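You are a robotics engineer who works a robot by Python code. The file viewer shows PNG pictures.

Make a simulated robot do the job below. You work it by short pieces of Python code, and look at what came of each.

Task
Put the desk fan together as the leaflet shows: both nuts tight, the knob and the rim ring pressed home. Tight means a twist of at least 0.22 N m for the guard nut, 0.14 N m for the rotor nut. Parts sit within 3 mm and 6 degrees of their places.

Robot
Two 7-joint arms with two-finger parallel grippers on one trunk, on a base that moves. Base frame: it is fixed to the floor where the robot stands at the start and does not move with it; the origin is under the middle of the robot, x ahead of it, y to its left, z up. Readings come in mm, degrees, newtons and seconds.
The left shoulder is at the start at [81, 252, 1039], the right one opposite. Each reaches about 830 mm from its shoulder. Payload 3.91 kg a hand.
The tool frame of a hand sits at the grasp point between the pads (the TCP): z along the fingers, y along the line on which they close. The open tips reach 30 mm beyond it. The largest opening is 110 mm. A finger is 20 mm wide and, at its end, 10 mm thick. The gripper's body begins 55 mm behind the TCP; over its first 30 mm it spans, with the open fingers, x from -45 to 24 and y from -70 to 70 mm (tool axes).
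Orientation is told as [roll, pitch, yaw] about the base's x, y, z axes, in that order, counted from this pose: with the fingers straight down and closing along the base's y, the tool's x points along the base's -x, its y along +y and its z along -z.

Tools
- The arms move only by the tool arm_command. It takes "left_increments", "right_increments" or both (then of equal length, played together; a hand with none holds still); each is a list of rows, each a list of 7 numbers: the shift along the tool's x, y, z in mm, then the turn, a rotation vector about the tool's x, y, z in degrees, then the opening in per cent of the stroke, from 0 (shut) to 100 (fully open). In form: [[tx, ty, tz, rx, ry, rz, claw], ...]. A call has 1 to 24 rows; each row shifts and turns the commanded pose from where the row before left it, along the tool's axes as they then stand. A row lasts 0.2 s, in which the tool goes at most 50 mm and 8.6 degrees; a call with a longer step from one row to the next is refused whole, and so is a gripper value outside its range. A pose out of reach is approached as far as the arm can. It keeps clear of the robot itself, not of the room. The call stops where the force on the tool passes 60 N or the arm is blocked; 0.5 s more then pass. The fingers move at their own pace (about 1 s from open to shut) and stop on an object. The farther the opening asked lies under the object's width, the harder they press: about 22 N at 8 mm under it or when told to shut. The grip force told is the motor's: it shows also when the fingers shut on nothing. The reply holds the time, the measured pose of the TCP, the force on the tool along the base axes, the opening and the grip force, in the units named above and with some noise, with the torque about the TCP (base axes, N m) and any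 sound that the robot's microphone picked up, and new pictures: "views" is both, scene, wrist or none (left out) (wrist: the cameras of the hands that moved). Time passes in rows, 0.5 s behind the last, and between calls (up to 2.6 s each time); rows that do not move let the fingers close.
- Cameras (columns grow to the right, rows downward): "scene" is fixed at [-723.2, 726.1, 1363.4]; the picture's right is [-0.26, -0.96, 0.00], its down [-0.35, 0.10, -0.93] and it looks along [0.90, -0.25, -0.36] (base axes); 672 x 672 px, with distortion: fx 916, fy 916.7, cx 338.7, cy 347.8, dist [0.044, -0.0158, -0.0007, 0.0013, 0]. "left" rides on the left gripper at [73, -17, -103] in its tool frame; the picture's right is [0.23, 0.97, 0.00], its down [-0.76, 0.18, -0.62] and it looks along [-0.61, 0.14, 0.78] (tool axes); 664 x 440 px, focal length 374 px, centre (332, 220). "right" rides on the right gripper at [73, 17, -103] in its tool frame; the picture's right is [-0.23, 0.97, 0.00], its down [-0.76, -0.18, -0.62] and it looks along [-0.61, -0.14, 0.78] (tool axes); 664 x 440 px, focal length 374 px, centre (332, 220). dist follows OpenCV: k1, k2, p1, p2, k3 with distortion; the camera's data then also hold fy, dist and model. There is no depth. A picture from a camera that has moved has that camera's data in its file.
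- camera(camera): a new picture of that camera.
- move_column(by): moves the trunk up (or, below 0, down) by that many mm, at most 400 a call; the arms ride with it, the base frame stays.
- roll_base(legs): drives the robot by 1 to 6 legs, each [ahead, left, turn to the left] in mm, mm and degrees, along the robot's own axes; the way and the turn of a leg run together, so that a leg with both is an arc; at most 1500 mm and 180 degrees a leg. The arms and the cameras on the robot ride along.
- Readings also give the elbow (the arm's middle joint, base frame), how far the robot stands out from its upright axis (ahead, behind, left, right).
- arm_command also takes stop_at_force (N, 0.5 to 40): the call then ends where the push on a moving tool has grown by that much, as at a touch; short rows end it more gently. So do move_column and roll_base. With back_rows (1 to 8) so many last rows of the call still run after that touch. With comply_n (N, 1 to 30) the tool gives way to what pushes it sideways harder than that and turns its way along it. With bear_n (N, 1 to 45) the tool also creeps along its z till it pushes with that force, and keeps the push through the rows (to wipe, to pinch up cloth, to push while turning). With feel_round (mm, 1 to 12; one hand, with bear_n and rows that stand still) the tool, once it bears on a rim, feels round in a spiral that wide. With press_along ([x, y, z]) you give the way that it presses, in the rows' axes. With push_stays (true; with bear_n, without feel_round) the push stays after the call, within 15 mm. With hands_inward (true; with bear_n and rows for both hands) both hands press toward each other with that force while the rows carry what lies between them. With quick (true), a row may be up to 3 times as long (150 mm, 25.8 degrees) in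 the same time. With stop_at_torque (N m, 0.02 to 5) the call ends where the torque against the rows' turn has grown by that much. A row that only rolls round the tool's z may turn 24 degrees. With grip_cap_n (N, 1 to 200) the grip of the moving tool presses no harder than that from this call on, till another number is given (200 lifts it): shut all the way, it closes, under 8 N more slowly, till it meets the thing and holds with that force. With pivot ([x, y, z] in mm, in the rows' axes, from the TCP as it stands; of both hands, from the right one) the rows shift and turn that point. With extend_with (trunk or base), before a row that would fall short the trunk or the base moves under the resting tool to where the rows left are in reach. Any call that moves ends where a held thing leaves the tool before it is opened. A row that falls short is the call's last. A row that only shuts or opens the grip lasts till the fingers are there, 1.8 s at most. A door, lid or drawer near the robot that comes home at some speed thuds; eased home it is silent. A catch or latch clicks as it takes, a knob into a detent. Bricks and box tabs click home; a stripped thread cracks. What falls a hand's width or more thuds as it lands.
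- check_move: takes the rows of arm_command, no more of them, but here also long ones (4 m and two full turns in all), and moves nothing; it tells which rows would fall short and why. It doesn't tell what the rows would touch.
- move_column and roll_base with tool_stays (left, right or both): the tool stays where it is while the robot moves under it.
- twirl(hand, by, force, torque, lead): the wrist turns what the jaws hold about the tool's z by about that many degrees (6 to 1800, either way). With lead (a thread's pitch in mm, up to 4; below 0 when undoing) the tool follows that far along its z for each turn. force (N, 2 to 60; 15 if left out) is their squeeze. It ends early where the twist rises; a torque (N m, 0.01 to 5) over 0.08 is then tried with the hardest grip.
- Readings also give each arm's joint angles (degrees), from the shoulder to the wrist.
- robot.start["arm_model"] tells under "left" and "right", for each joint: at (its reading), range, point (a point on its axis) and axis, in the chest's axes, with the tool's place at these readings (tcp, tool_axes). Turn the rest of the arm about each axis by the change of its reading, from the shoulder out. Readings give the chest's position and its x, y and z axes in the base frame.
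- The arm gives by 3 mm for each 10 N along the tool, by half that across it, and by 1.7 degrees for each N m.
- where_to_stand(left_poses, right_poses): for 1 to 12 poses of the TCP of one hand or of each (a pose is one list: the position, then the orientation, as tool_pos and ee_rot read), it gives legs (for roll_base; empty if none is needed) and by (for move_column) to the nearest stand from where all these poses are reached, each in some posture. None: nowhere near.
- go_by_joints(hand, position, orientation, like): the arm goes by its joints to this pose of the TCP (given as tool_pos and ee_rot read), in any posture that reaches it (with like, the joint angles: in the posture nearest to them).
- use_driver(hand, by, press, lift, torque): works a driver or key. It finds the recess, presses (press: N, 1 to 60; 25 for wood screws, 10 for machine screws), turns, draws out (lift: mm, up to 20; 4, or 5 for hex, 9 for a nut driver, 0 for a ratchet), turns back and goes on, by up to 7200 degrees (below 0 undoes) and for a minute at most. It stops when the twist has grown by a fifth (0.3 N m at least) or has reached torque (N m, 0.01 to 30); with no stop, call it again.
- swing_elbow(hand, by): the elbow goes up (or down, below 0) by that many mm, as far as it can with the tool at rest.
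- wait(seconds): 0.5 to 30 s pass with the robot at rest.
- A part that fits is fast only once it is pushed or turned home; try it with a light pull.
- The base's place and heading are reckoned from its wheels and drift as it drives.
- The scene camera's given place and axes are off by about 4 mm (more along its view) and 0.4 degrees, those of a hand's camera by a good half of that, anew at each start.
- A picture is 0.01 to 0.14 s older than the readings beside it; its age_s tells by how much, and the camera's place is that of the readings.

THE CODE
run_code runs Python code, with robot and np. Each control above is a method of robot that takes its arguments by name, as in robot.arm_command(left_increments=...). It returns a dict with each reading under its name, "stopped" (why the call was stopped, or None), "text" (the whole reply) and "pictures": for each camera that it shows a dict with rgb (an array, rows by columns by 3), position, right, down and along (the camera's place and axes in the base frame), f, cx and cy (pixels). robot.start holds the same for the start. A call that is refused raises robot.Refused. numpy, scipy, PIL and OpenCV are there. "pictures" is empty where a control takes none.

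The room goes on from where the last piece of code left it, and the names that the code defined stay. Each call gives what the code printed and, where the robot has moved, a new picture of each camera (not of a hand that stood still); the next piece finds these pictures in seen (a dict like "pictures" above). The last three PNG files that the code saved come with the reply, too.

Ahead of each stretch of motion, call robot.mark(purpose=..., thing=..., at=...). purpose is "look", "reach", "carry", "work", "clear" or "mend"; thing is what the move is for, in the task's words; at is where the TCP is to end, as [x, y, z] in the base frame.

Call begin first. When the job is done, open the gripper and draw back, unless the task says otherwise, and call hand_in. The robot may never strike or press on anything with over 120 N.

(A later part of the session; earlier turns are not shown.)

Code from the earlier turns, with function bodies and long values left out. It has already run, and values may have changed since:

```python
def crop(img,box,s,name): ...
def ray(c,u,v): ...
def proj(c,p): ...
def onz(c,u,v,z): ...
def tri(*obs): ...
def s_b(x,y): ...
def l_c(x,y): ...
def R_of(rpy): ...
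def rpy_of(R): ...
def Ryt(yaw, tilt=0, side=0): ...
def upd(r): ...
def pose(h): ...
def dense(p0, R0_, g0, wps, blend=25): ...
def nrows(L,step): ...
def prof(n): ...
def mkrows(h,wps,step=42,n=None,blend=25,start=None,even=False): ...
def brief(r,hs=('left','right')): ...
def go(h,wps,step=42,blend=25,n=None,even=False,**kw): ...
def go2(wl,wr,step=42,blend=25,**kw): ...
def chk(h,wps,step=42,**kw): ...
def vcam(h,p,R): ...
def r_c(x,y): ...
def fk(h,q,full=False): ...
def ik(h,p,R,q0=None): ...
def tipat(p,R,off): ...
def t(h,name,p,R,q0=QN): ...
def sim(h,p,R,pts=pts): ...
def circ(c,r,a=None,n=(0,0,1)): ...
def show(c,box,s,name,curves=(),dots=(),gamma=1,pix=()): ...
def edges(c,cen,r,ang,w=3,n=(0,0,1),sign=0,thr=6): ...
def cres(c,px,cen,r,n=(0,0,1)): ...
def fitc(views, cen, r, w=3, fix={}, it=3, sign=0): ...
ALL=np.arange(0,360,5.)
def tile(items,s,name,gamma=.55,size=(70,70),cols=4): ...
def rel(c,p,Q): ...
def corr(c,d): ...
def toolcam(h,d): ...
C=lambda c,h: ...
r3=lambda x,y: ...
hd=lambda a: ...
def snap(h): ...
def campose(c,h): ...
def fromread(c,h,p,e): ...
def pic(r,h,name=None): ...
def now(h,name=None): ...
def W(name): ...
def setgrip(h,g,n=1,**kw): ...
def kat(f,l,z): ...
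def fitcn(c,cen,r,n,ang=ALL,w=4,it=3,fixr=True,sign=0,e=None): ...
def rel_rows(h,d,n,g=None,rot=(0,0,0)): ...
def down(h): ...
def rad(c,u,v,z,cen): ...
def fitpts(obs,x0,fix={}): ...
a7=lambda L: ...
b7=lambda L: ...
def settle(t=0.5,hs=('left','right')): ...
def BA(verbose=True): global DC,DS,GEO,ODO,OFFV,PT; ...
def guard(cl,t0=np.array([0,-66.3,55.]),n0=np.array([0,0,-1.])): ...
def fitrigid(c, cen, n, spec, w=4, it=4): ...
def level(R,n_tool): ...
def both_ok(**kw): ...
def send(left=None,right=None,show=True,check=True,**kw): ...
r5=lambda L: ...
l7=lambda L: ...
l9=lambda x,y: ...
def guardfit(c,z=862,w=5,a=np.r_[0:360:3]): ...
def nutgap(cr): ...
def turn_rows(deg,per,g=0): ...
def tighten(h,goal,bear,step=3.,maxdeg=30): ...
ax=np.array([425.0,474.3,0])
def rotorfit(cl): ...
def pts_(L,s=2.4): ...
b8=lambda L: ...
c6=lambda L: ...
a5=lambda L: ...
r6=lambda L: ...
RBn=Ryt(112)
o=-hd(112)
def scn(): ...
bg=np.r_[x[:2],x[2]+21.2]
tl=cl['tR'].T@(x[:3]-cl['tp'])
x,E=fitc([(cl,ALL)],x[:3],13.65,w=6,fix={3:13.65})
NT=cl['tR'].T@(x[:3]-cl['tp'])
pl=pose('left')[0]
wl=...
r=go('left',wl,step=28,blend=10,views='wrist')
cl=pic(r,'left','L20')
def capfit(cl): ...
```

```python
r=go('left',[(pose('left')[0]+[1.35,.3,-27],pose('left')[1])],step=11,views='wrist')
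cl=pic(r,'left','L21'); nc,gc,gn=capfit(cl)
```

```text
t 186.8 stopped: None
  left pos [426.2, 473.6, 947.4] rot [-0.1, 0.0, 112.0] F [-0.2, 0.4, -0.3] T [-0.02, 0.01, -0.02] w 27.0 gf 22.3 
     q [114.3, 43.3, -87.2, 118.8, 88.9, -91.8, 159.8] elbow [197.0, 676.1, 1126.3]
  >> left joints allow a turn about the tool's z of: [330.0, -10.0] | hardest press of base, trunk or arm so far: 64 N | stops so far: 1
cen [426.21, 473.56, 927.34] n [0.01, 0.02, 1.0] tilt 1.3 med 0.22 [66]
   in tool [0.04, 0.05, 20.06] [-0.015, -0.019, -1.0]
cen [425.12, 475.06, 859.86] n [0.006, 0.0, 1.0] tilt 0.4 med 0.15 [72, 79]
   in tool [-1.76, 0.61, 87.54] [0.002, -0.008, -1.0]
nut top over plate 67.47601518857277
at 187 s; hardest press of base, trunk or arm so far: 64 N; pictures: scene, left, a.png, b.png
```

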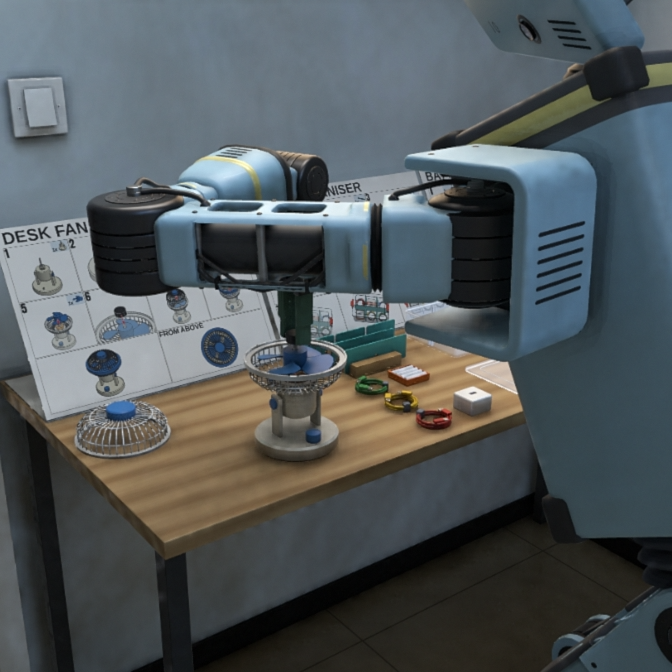

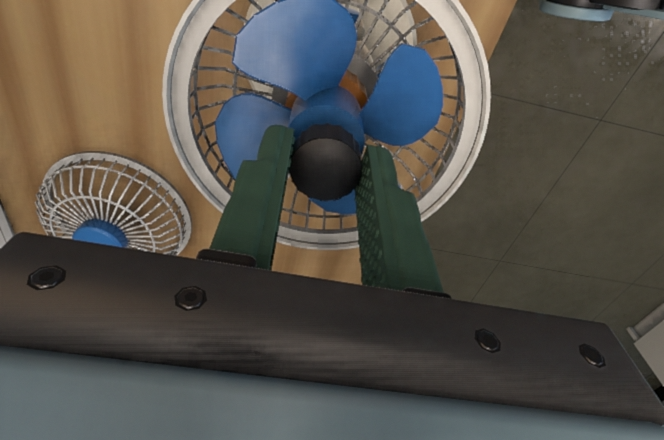

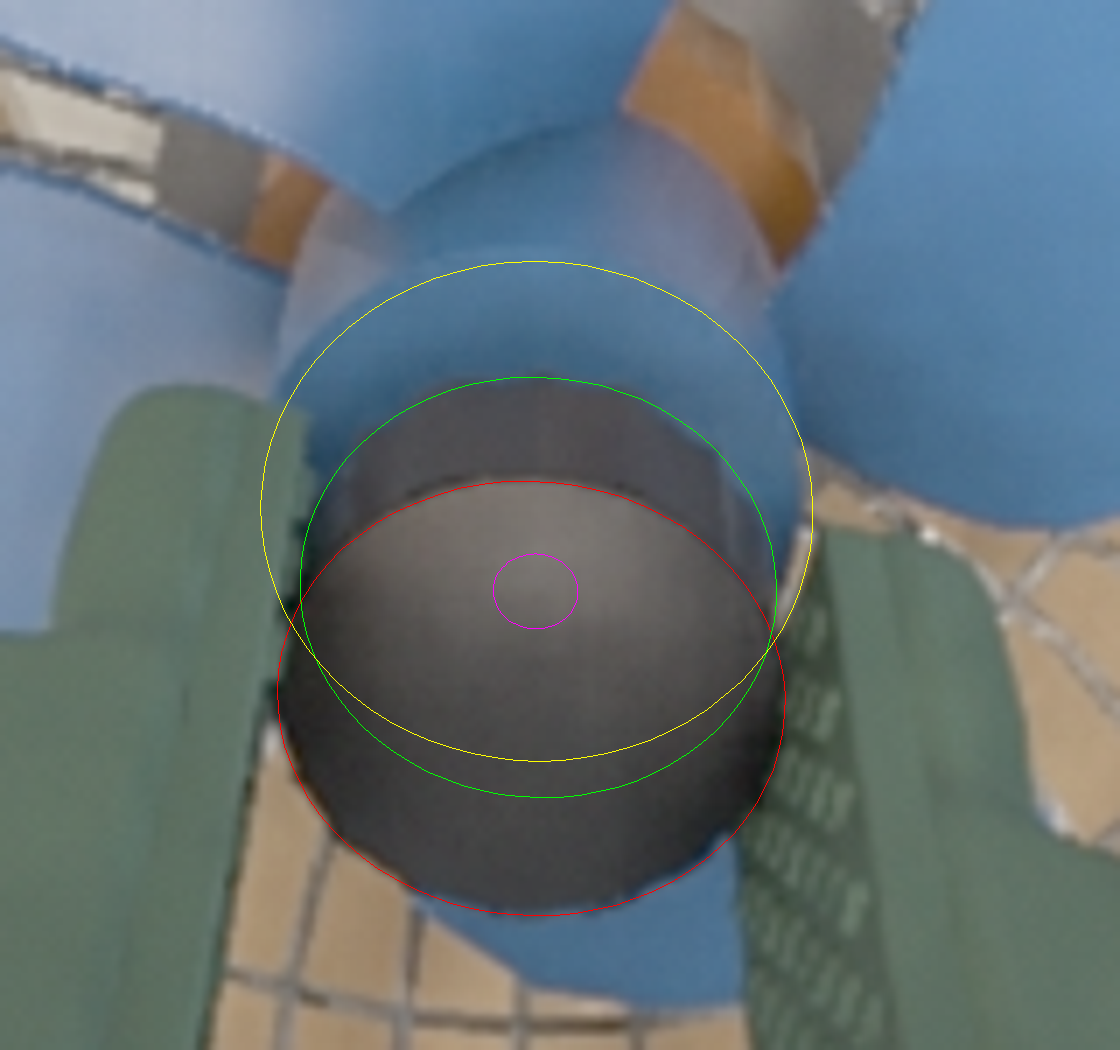

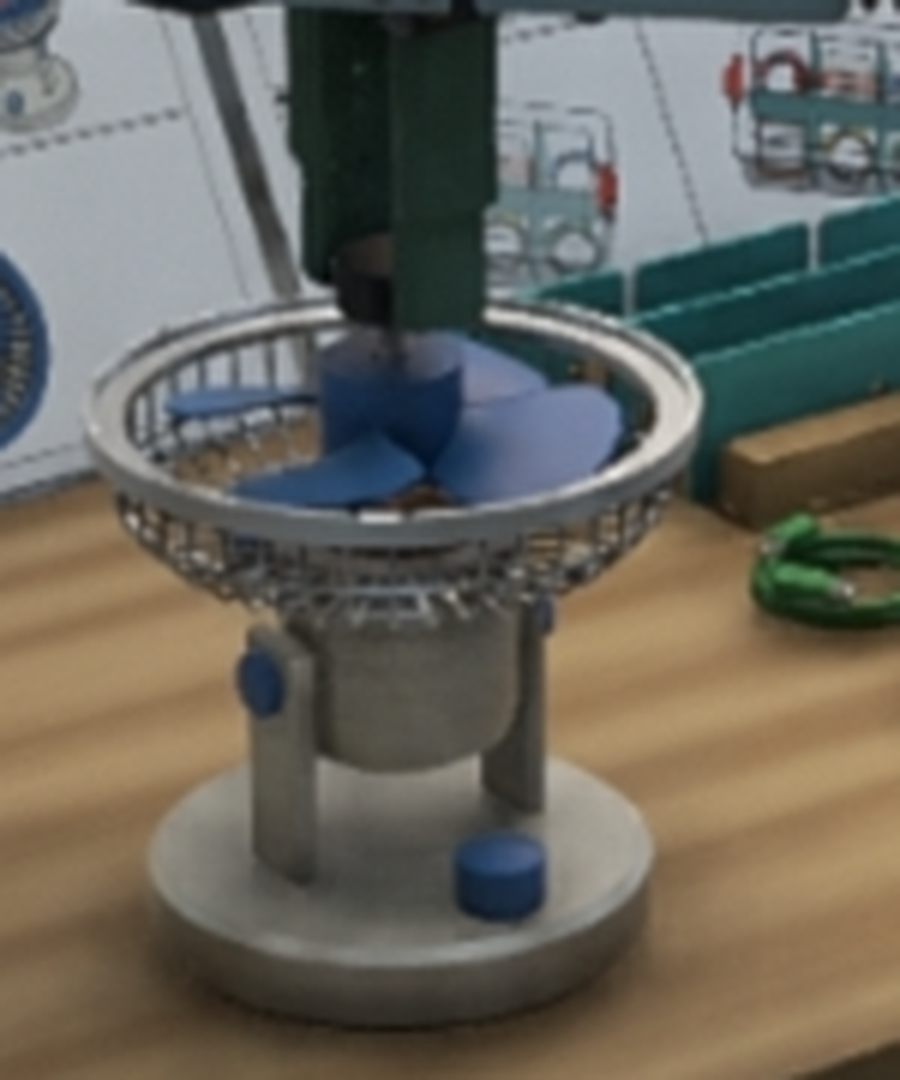

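```python
r=send(left=rel_rows('left',[-1.0,1.4,-2.5],2),views='wrist')
cl=pic(r,'left'); nc,gc,gn=capfit(cl); err=gc[:2]-nc[:2]; print('err',err)
if np.linalg.norm(err)<1.3:
    robot.mark(purpose="work",thing="rotor nut",at=[425,475,937])
    r=send(left=rel_rows('left',[*(0.7*err),-1],1)+rel_rows('left',[0,0,-9],6),stop_at_force=3,views='wrist')
    cl=pic(r,'left','L22'); nc,gc,gn=capfit(cl)
```

```text
t 187.5 stopped: None
  left pos [423.5, 476.3, 946.4] rot [-0.1, 0.1, 112.0] F [-0.4, -0.6, -0.2] T [-0.01, -0.01, -0.02] w 27.0 gf 22.1 
     q [114.0, 43.8, -87.3, 119.1, 88.6, -91.6, 159.6] elbow [194.2, 682.3, 1125.4]
  >> left joints allow a turn about the tool's z of: [330.0, -10.0] | hardest press of base, trunk or arm so far: 64 N | stops so far: 1
cen [423.61, 476.11, 926.58] n [0.009, 0.026, 1.0] tilt 1.6 med 0.21 [68]
   in tool [0.18, 0.0, 19.82] [-0.019, -0.02, -1.0]
cen [424.35, 476.24, 861.23] n [0.005, 0.001, 1.0] tilt 0.3 med 0.16 [71, 80]
   in tool [0.22, -0.61, 85.17] [0.003, -0.007, -1.0]
nut top over plate 65.34199778218635
err [0.7 0.1]
t 189.1 stopped: stopped in row 5 (left hand): the force on the tool changed by as much as was asked; the commanded pose now lies on the row's line, as far along as the tool got
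  left pos [425.6, 474.6, 941.3] rot [0.0, 0.1, 112.0] F [0.2, -1.7, -0.9] T [0.0, 0.03, 0.01] w 27.0 gf 22.0 
     q [113.4, 43.6, -87.6, 118.8, 87.9, -91.2, 159.5] elbow [193.8, 682.1, 1124.4]
  >> left joints allow a turn about the tool's z of: [330.0, -10.0] | hardest press of base, trunk or arm so far: 64 N | stops so far: 1 | stopped in row 5 (left hand): the force on the tool changed by as much as was asked; the commanded pose now lies on the row's line, as far along as the tool got
cen [425.59, 474.59, 921.08] n [0.016, 0.026, 1.0] tilt 1.7 med 0.24 [68]
   in tool [-0.04, 0.02, 20.22] [-0.016, -0.025, -1.0]
cen [425.04, 475.12, 861.92] n [0.006, 0.001, 1.0] tilt 0.4 med 0.19 [72, 77]
   in tool [-0.83, 0.32, 79.38] [0.003, -0.006, -1.0]
nut top over plate 59.15286457989873
at 189 s; hardest press of base, trunk or arm so far: 64 N; pictures: scene, left, a.png, b.png
```

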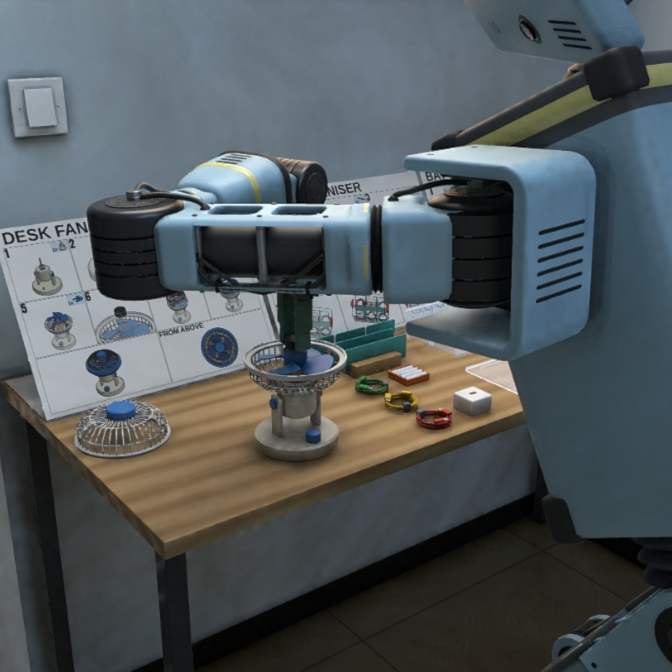

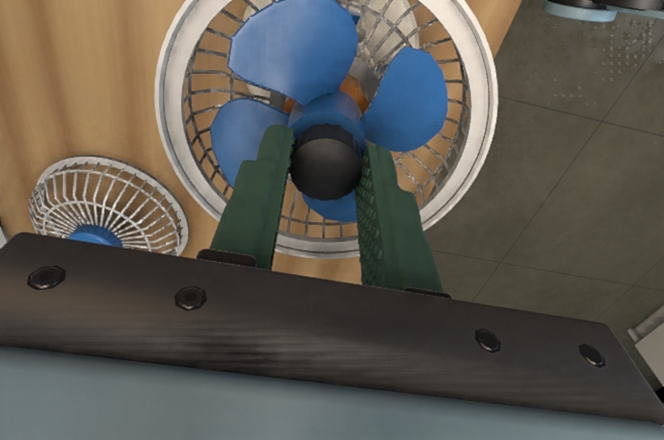

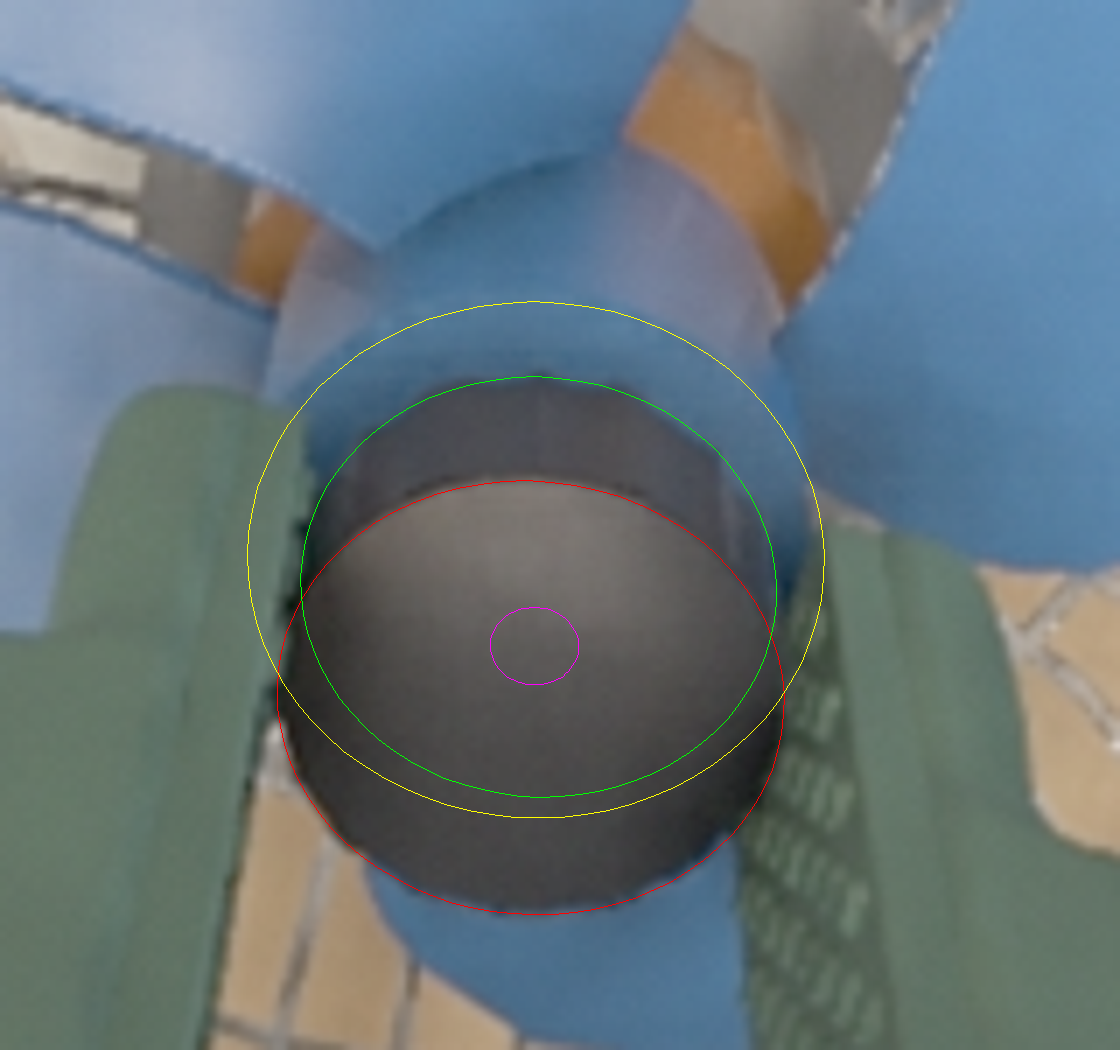

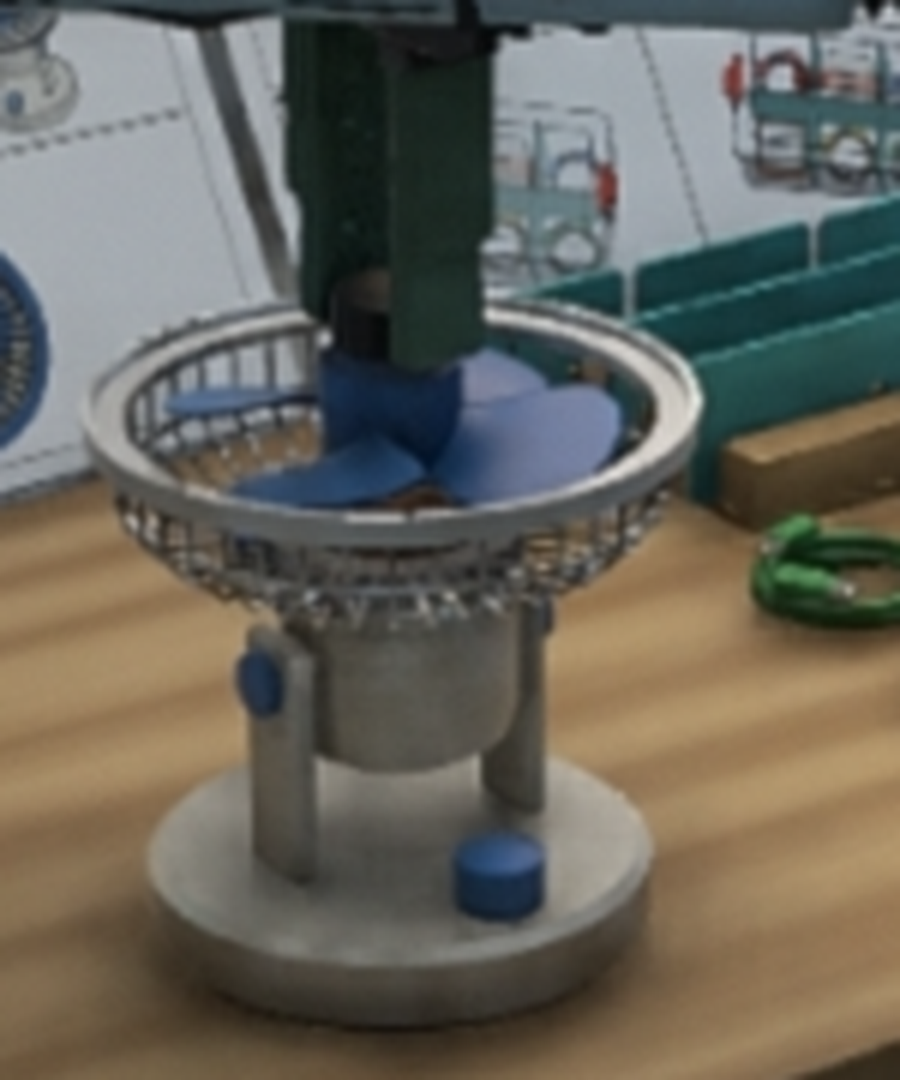

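```python
z0=cl['tR'].T@(gc-cl['tp'])
r=send(left=turn_rows(300,15),bear_n=4,stop_at_torque=0.1,views='wrist')
cl=pic(r,'left','L23'); nc,gc,gn=capfit(cl)
```

```text
t 193.5 stopped: None
  left pos [423.7, 474.2, 939.2] rot [0.3, 0.0, 172.5] F [-0.5, -2.5, 2.0] T [-0.01, 0.02, 0.03] w 27.0 gf 22.7 
     q [109.3, 43.6, -83.0, 118.9, 86.4, -94.1, -140.4] elbow [195.9, 681.6, 1109.5]
  >> left joints allow a turn about the tool's z of: [30.0, -310.0] | hardest press of base, trunk or arm so far: 64 N | stops so far: 1
cen [423.55, 474.04, 918.87] n [-0.009, 0.009, 1.0] tilt 0.7 med 0.28 [64]
   in tool [-0.12, 0.07, 20.33] [-0.01, -0.002, -1.0]
cen [423.12, 474.34, 860.73] n [0.005, 0.005, 1.0] tilt 0.4 med 0.18 [74, 78]
   in tool [-0.6, -0.47, 78.47] [0.004, -0.001, -1.0]
nut top over plate 58.13776371545396
at 193 s; hardest press of base, trunk or arm so far: 64 N; pictures: scene, left, a.png, b.png
```

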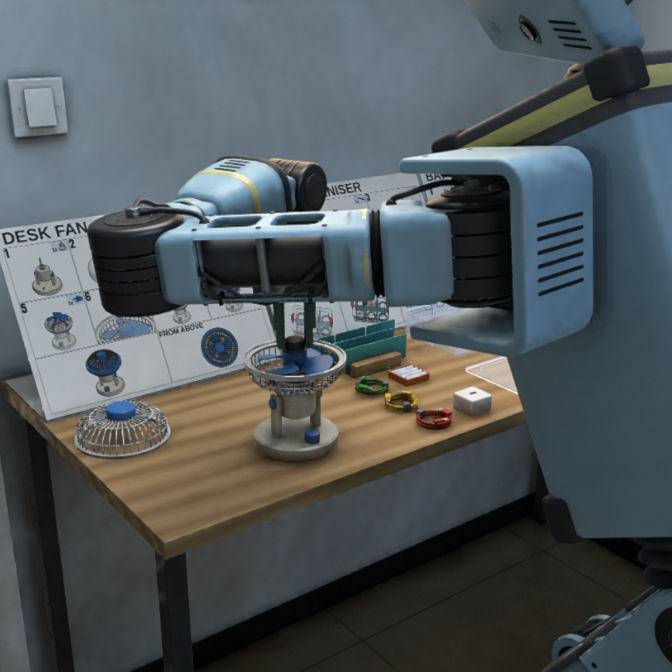

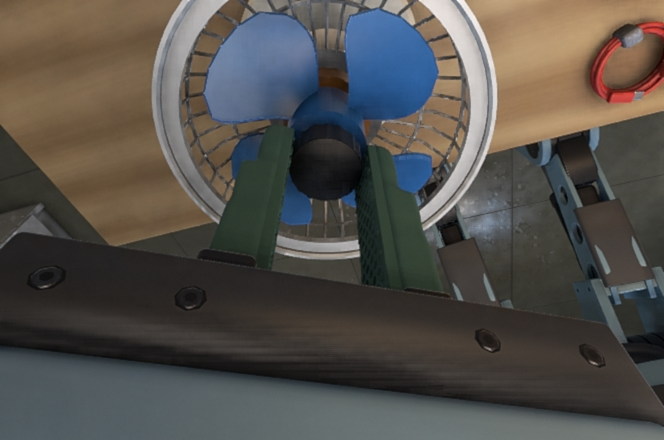

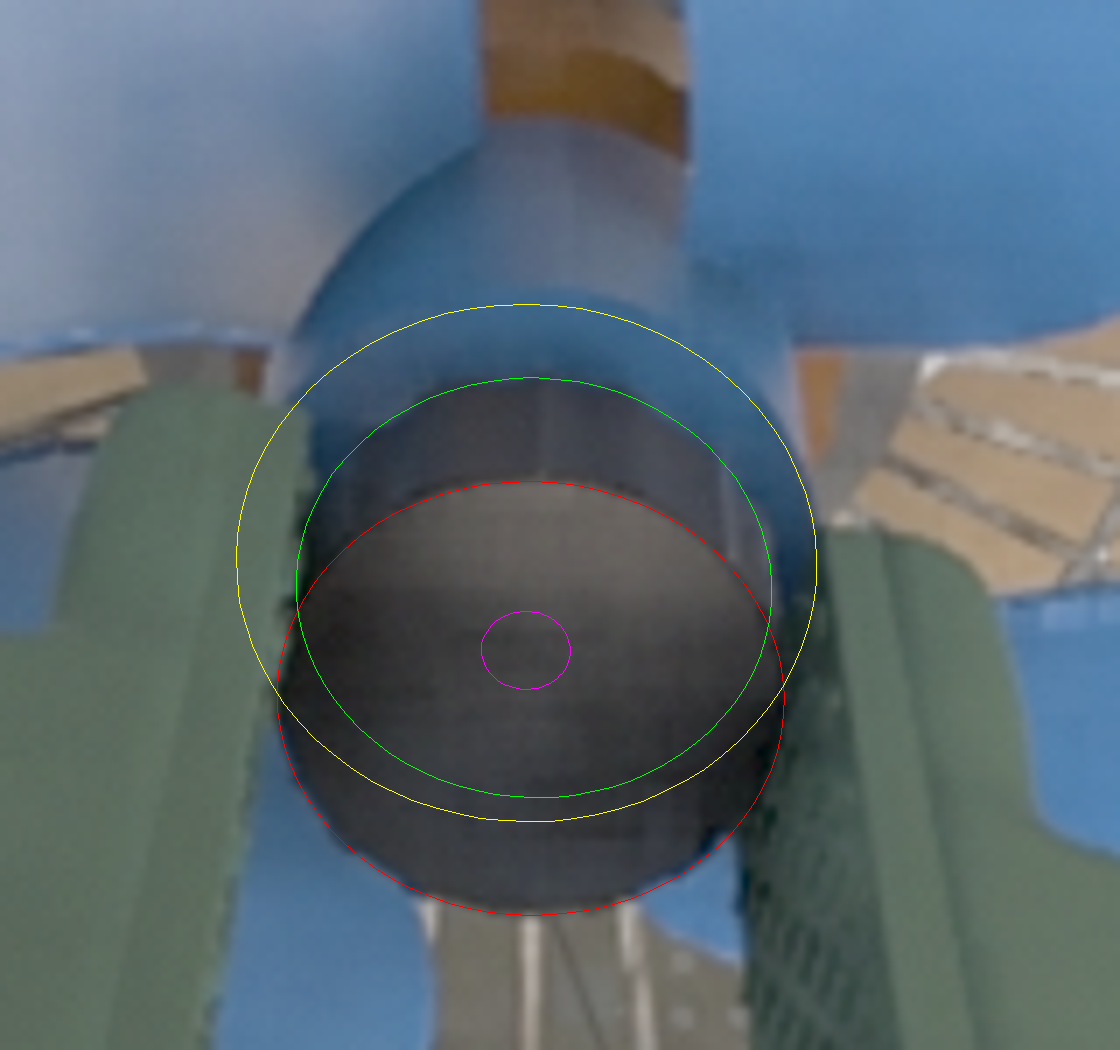

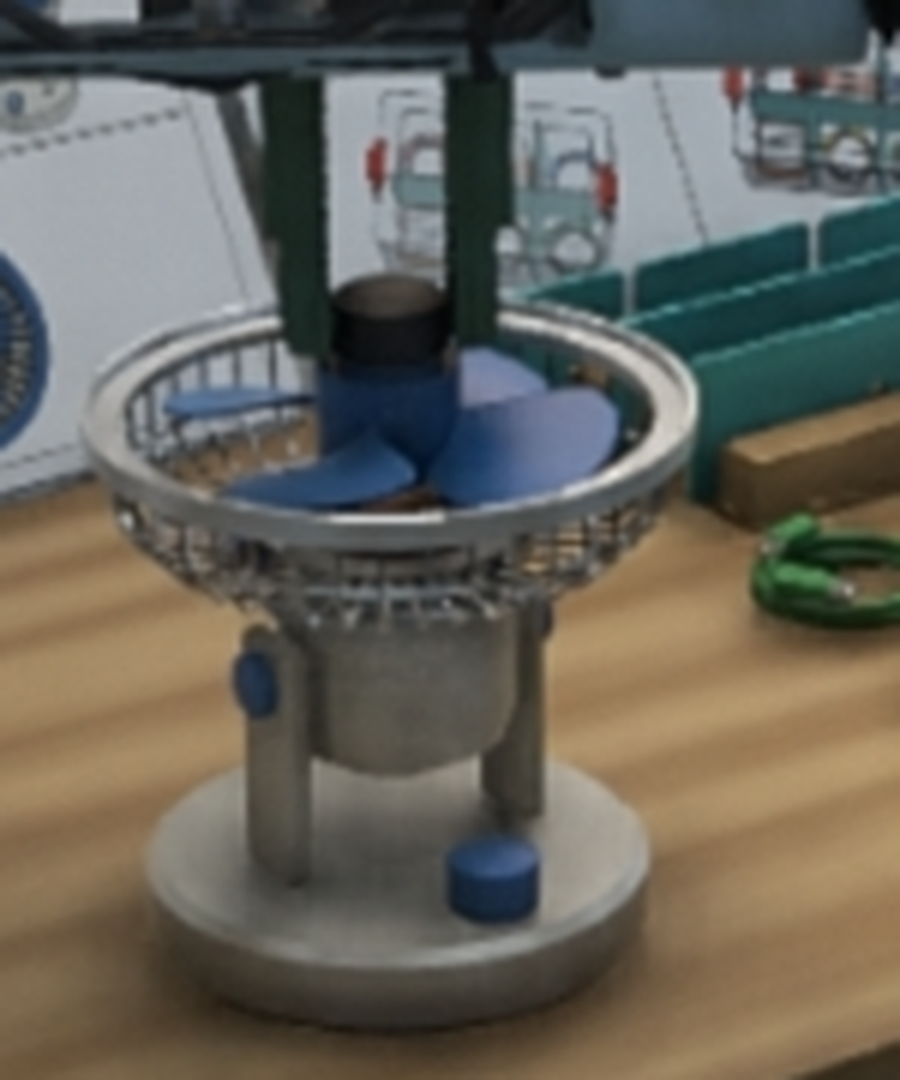

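```python
def windback(deg=300):
    n=int(np.ceil(deg/23))
    r=send(left=[[0,0,0,0,0,0,33.]]+[[0,0,0,0,0,-deg/n,33.]]*n,views='wrist')
    cl=pic(r,'left'); x,E=fitc([(cl,ALL)],cl['tp']+cl['tR']@NT,13.65,w=5,fix={3:13.65}); tl=cl['tR'].T@(x[:3]-cl['tp']); print('nut in tool',tl)
    nc,gc,gn=capfit(cl)
    return tl
def regrip(tl):
    d=np.clip([tl[0]+0.2,tl[1],tl[2]-21],-2,2)*0.7 
    rows=([[*map(float,d),0,0,0,33.]] if np.abs(d).max()>.45 else [])+[[0,0,0,0,0,0,0.]]
    return send(left=rows,show=False)
tl=windback(); regrip(tl)
r=send(left=turn_rows(300,12.5),bear_n=5,stop_at_torque=0.09,views='wrist')
cl=pic(r,'left','L24'); nc,gc,gn=capfit(cl)
```

```text
t 197.2 stopped: None
  left pos [425.8, 476.2, 937.9] rot [-0.2, -0.1, 112.6] F [-0.9, 0.2, -0.3] T [-0.01, -0.02, 0.01] w 35.9 gf 0.1 
     q [103.2, 42.8, -76.0, 118.8, 83.4, -98.9, 159.2] elbow [194.0, 675.8, 1085.3]
  >> left joints allow a turn about the tool's z of: [330.0, -10.0] | hardest press of base, trunk or arm so far: 64 N | stops so far: 1
fit [425.0, 475.32, 918.23, 13.65] n [71] med px 0.3
nut in tool [ 0.5  1.1 19.7]
cen [425.43, 474.79, 919.39] n [0.004, 0.03, 1.0] tilt 1.8 med 0.27 [71]
   in tool [1.2, 0.95, 18.5] [-0.028, -0.019, -0.999]
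cen [424.9, 475.58, 860.86] n [0.004, -0.001, 1.0] tilt 0.3 med 0.19 [74, 78]
   in tool [0.36, 1.34, 77.04] [0.001, -0.007, -1.0]
nut top over plate 58.53550576392763
t 203.2 stopped: None
  left pos [424.0, 476.1, 937.6] rot [-0.1, 0.2, 172.1] F [-1.3, 0.4, 5.4] T [0.0, 0.05, 0.01] w 26.6 gf 22.1 
     q [104.9, 43.0, -78.1, 119.0, 84.2, -97.3, -141.0] elbow [192.8, 678.2, 1089.4]
  >> left joints allow a turn about the tool's z of: [30.0, -310.0] | hardest press of base, trunk or arm so far: 64 N | stops so far: 1
cen [423.59, 476.12, 917.06] n [-0.003, 0.008, 1.0] tilt 0.5 med 0.26 [66]
   in tool [-0.48, 0.07, 20.53] [-0.001, -0.009, -1.0]
cen [423.8, 476.61, 860.62] n [0.003, 0.001, 1.0] tilt 0.2 med 0.19 [73, 77]
   in tool [-0.53, -0.35, 76.98] [0.006, -0.003, -1.0]
nut top over plate 56.443798123829765
at 203 s; hardest press of base, trunk or arm so far: 64 N; pictures: scene, a.png, b.png
```

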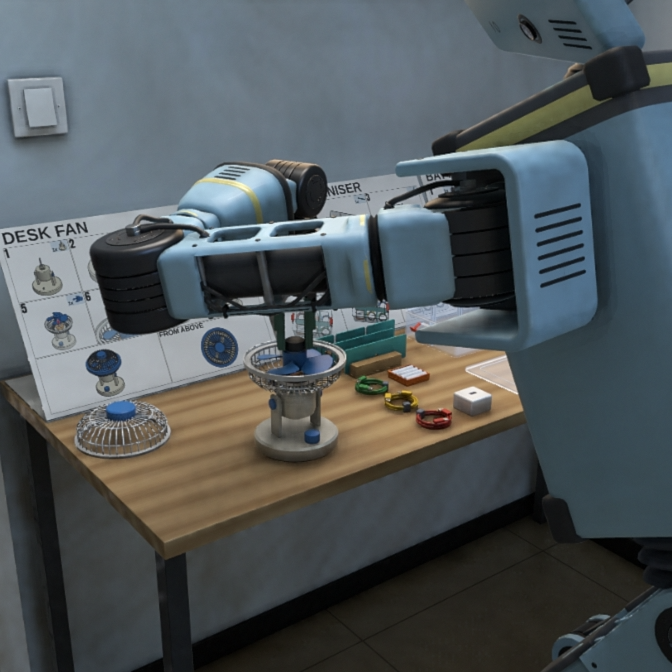

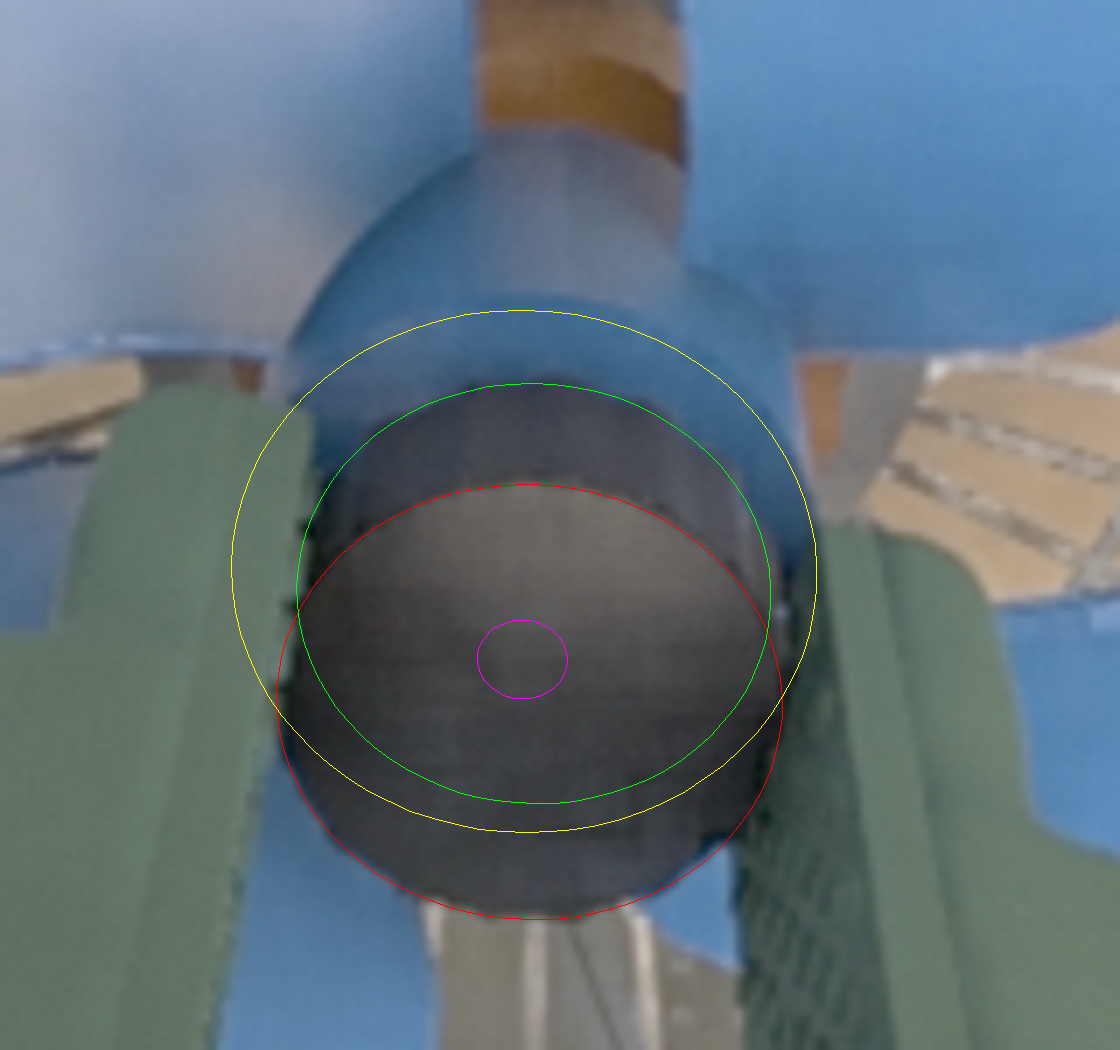

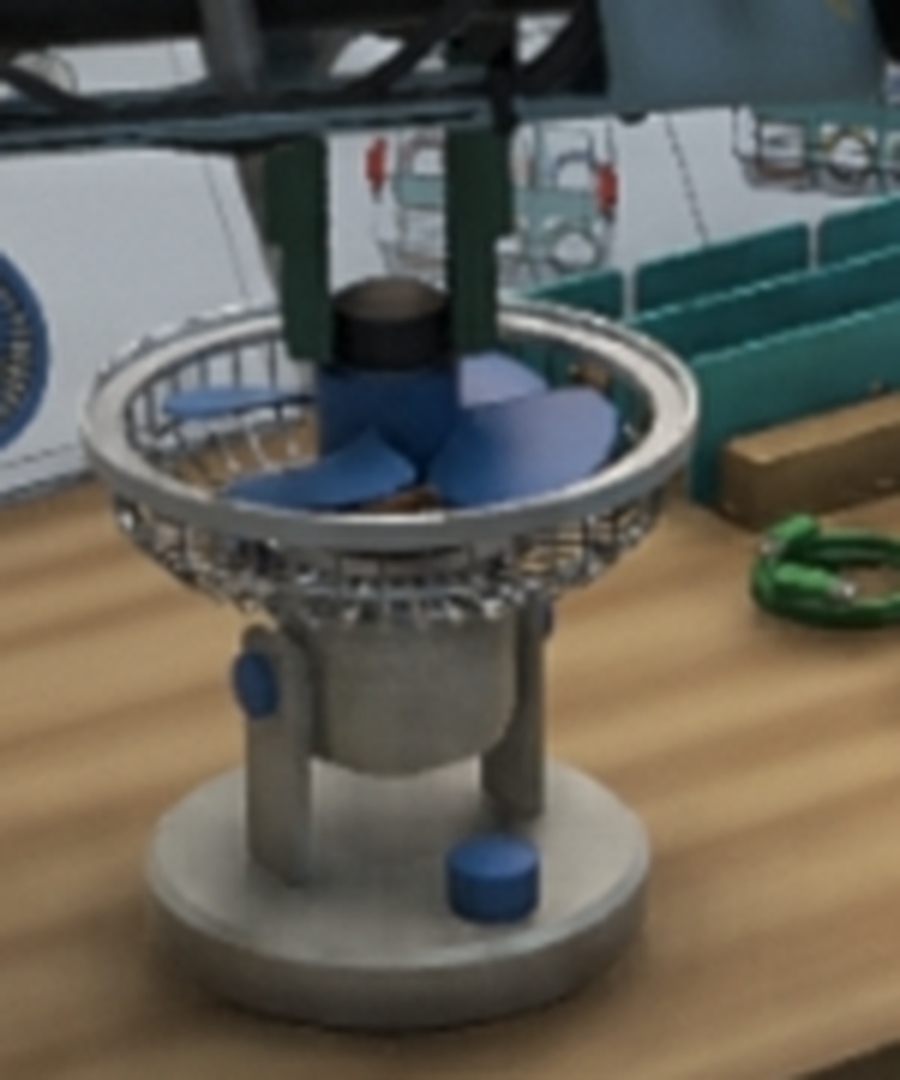

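```python
tl=windback(); regrip(tl)
r=send(left=turn_rows(300,12.5),bear_n=5,stop_at_torque=0.08,views='wrist')
cl=pic(r,'left','L25'); nc,gc,gn=capfit(cl)
```

```text
t 207.3 stopped: None
  left pos [425.4, 475.2, 935.7] rot [0.1, 0.0, 112.2] F [0.7, 0.5, -0.4] T [-0.01, -0.02, 0.04] w 36.6 gf 0.1 
     q [96.7, 41.1, -69.0, 118.6, 80.5, -103.7, 158.1] elbow [193.6, 671.4, 1057.4]
  >> left joints allow a turn about the tool's z of: [330.0, -10.0] | hardest press of base, trunk or arm so far: 64 N | stops so far: 1
fit [424.68, 475.9, 917.5, 13.65] n [69] med px 0.19
nut in tool [-0.9  0.4 18.2]
cen [425.0, 475.42, 918.43] n [-0.01, 0.017, 1.0] tilt 1.1 med 0.21 [70]
   in tool [-0.35, 0.25, 17.27] [-0.019, 0.005, -1.0]
cen [424.52, 476.09, 860.86] n [0.004, -0.001, 1.0] tilt 0.3 med 0.19 [72, 79]
   in tool [-1.16, 0.35, 74.84] [0.003, -0.002, -1.0]
nut top over plate 57.57256229183304
t 213.3 stopped: None
  left pos [424.6, 475.7, 935.3] rot [0.2, 0.2, 172.1] F [-1.5, -2.1, 6.8] T [0.0, 0.03, 0.04] w 26.7 gf 22.4 
     q [102.2, 42.7, -75.6, 118.7, 83.0, -98.8, -141.5] elbow [191.2, 676.7, 1081.3]
  >> left joints allow a turn about the tool's z of: [30.0, -310.0] | hardest press of base, trunk or arm so far: 64 N | stops so far: 1
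cen [424.45, 475.58, 916.76] n [-0.012, -0.006, 1.0] tilt 0.8 med 0.27 [69]
   in tool [-0.2, 0.08, 18.54] [-0.008, 0.012, -1.0]
cen [424.42, 475.97, 860.63] n [0.002, 0.004, 1.0] tilt 0.2 med 0.2 [73, 79]
   in tool [-0.47, -0.51, 74.67] [0.005, -0.001, -1.0]
nut top over plate 56.12998338253635
at 213 s; hardest press of base, trunk or arm so far: 64 N; pictures: scene, a.png, b.png
```

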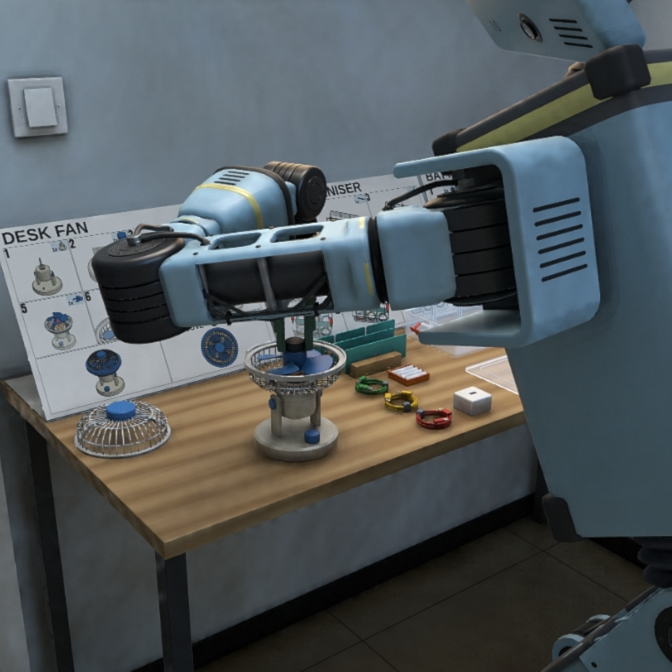

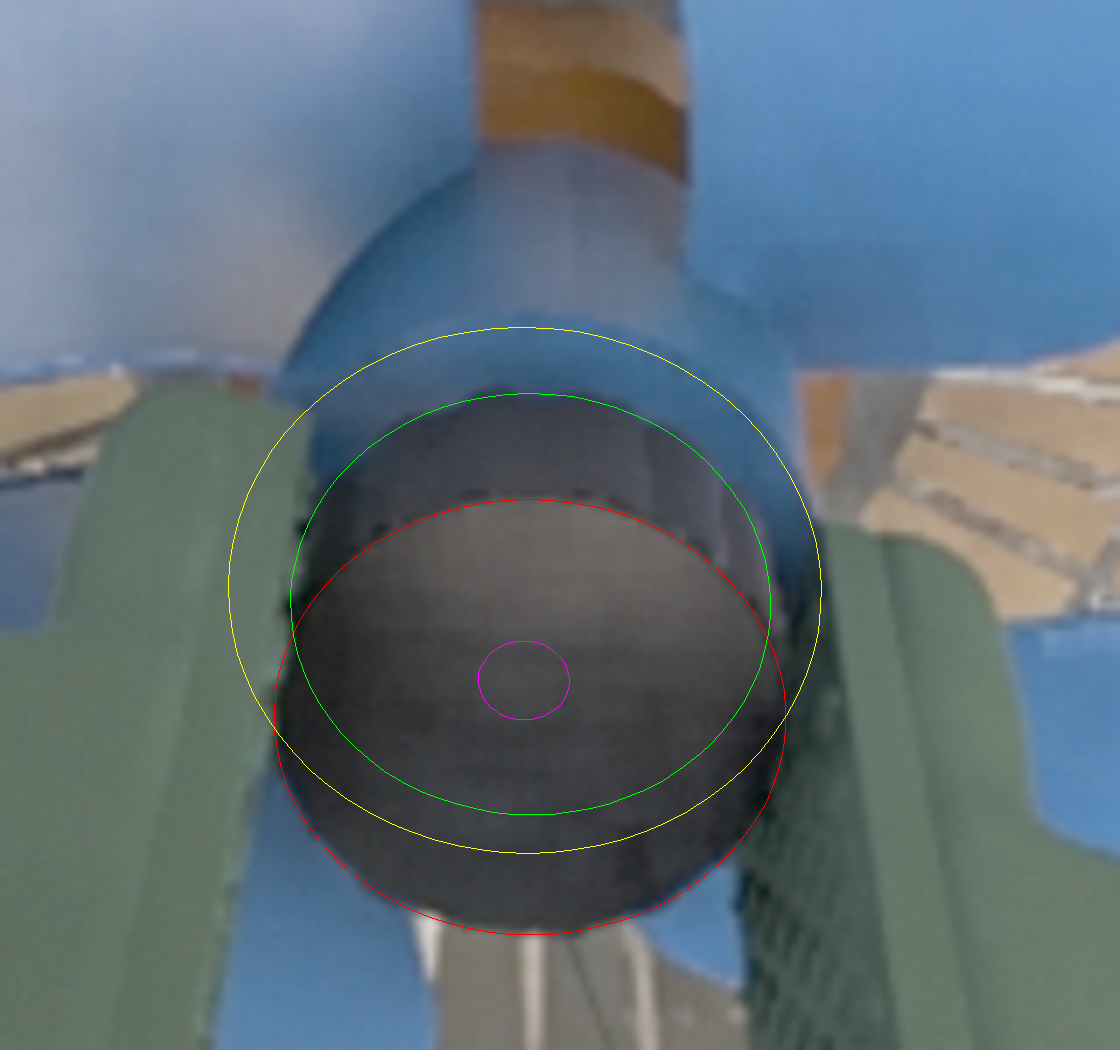

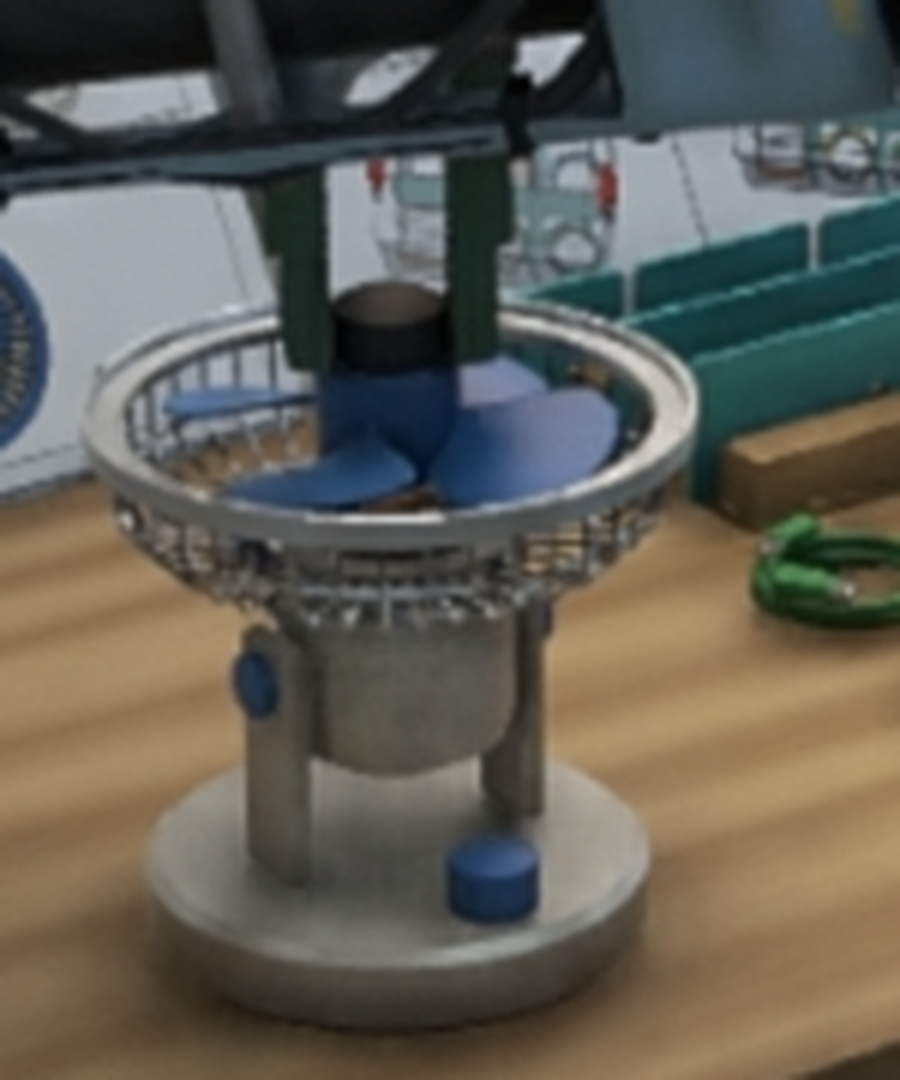

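```python
def windback(deg=300,up=4.):
    n=int(np.ceil(deg/23))
    r=send(left=[[0,0,-up/2,0,0,0,33.],[0,0,-up/2,0,0,0,33.]]+[[0,0,0,0,0,-deg/n,33.]]*n,views='wrist')
    cl=pic(r,'left'); x,E=fitc([(cl,ALL)],cl['tp']+cl['tR']@NT,13.65,w=6,fix={3:13.65}); tl=cl['tR'].T@(x[:3]-cl['tp']); print('nut in tool',tl)
    return tl
tl=windback(); regrip(tl)
r=send(left=turn_rows(300,12.5),bear_n=5,stop_at_torque=0.08,views='wrist')
cl=pic(r,'left','L26'); nc,gc,gn=capfit(cl)
```

```text
t 216.9 stopped: None
  left pos [424.3, 476.1, 937.0] rot [-0.2, -0.1, 112.4] F [0.6, 0.8, -0.1] T [0.01, 0.02, 0.03] w 35.8 gf 0.1 
     q [97.5, 41.5, -69.8, 118.9, 80.7, -103.1, 158.5] elbow [195.5, 669.2, 1061.3]
  >> left joints allow a turn about the tool's z of: [330.0, -10.0] | hardest press of base, trunk or arm so far: 64 N | stops so far: 1
fit [424.42, 476.08, 916.47, 13.65] n [71] med px 0.19
nut in tool [ 0.1 -0.  20.5]
t 220.9 stopped: stopped in row 15 (left hand): the torque grew by the amount asked; the commanded pose is now the measured one
  left pos [425.0, 474.9, 936.3] rot [0.3, -0.2, -53.7] F [0.7, 1.4, -0.7] T [0.01, -0.03, -0.16] w 26.8 gf 22.2 
     q [100.1, 42.1, -73.1, 119.0, 81.9, -100.6, -7.1] elbow [193.7, 677.4, 1072.8]
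  >> left joints allow a turn about the tool's z of: [160.0, -180.0] | hardest press of base, trunk or arm so far: 64 N | stops so far: 1 | stopped in row 15 (left hand): the torque grew by the amount asked; the commanded pose is now the measured one
cen [424.52, 475.72, 917.32] n [0.005, -0.027, 1.0] tilt 1.6 med 0.25 [61]
   in tool [1.01, -0.0, 18.97] [-0.028, -0.006, -1.0]
cen [424.81, 475.98, 860.43] n [-0.007, -0.0, 1.0] tilt 0.4 med 0.17 [72, 78]
   in tool [1.25, 0.09, 75.87] [0.0, -0.001, -1.0]
nut top over plate 56.89076855851147
at 221 s; hardest press of base, trunk or arm so far: 64 N; pictures: scene, left, a.png, b.png
```

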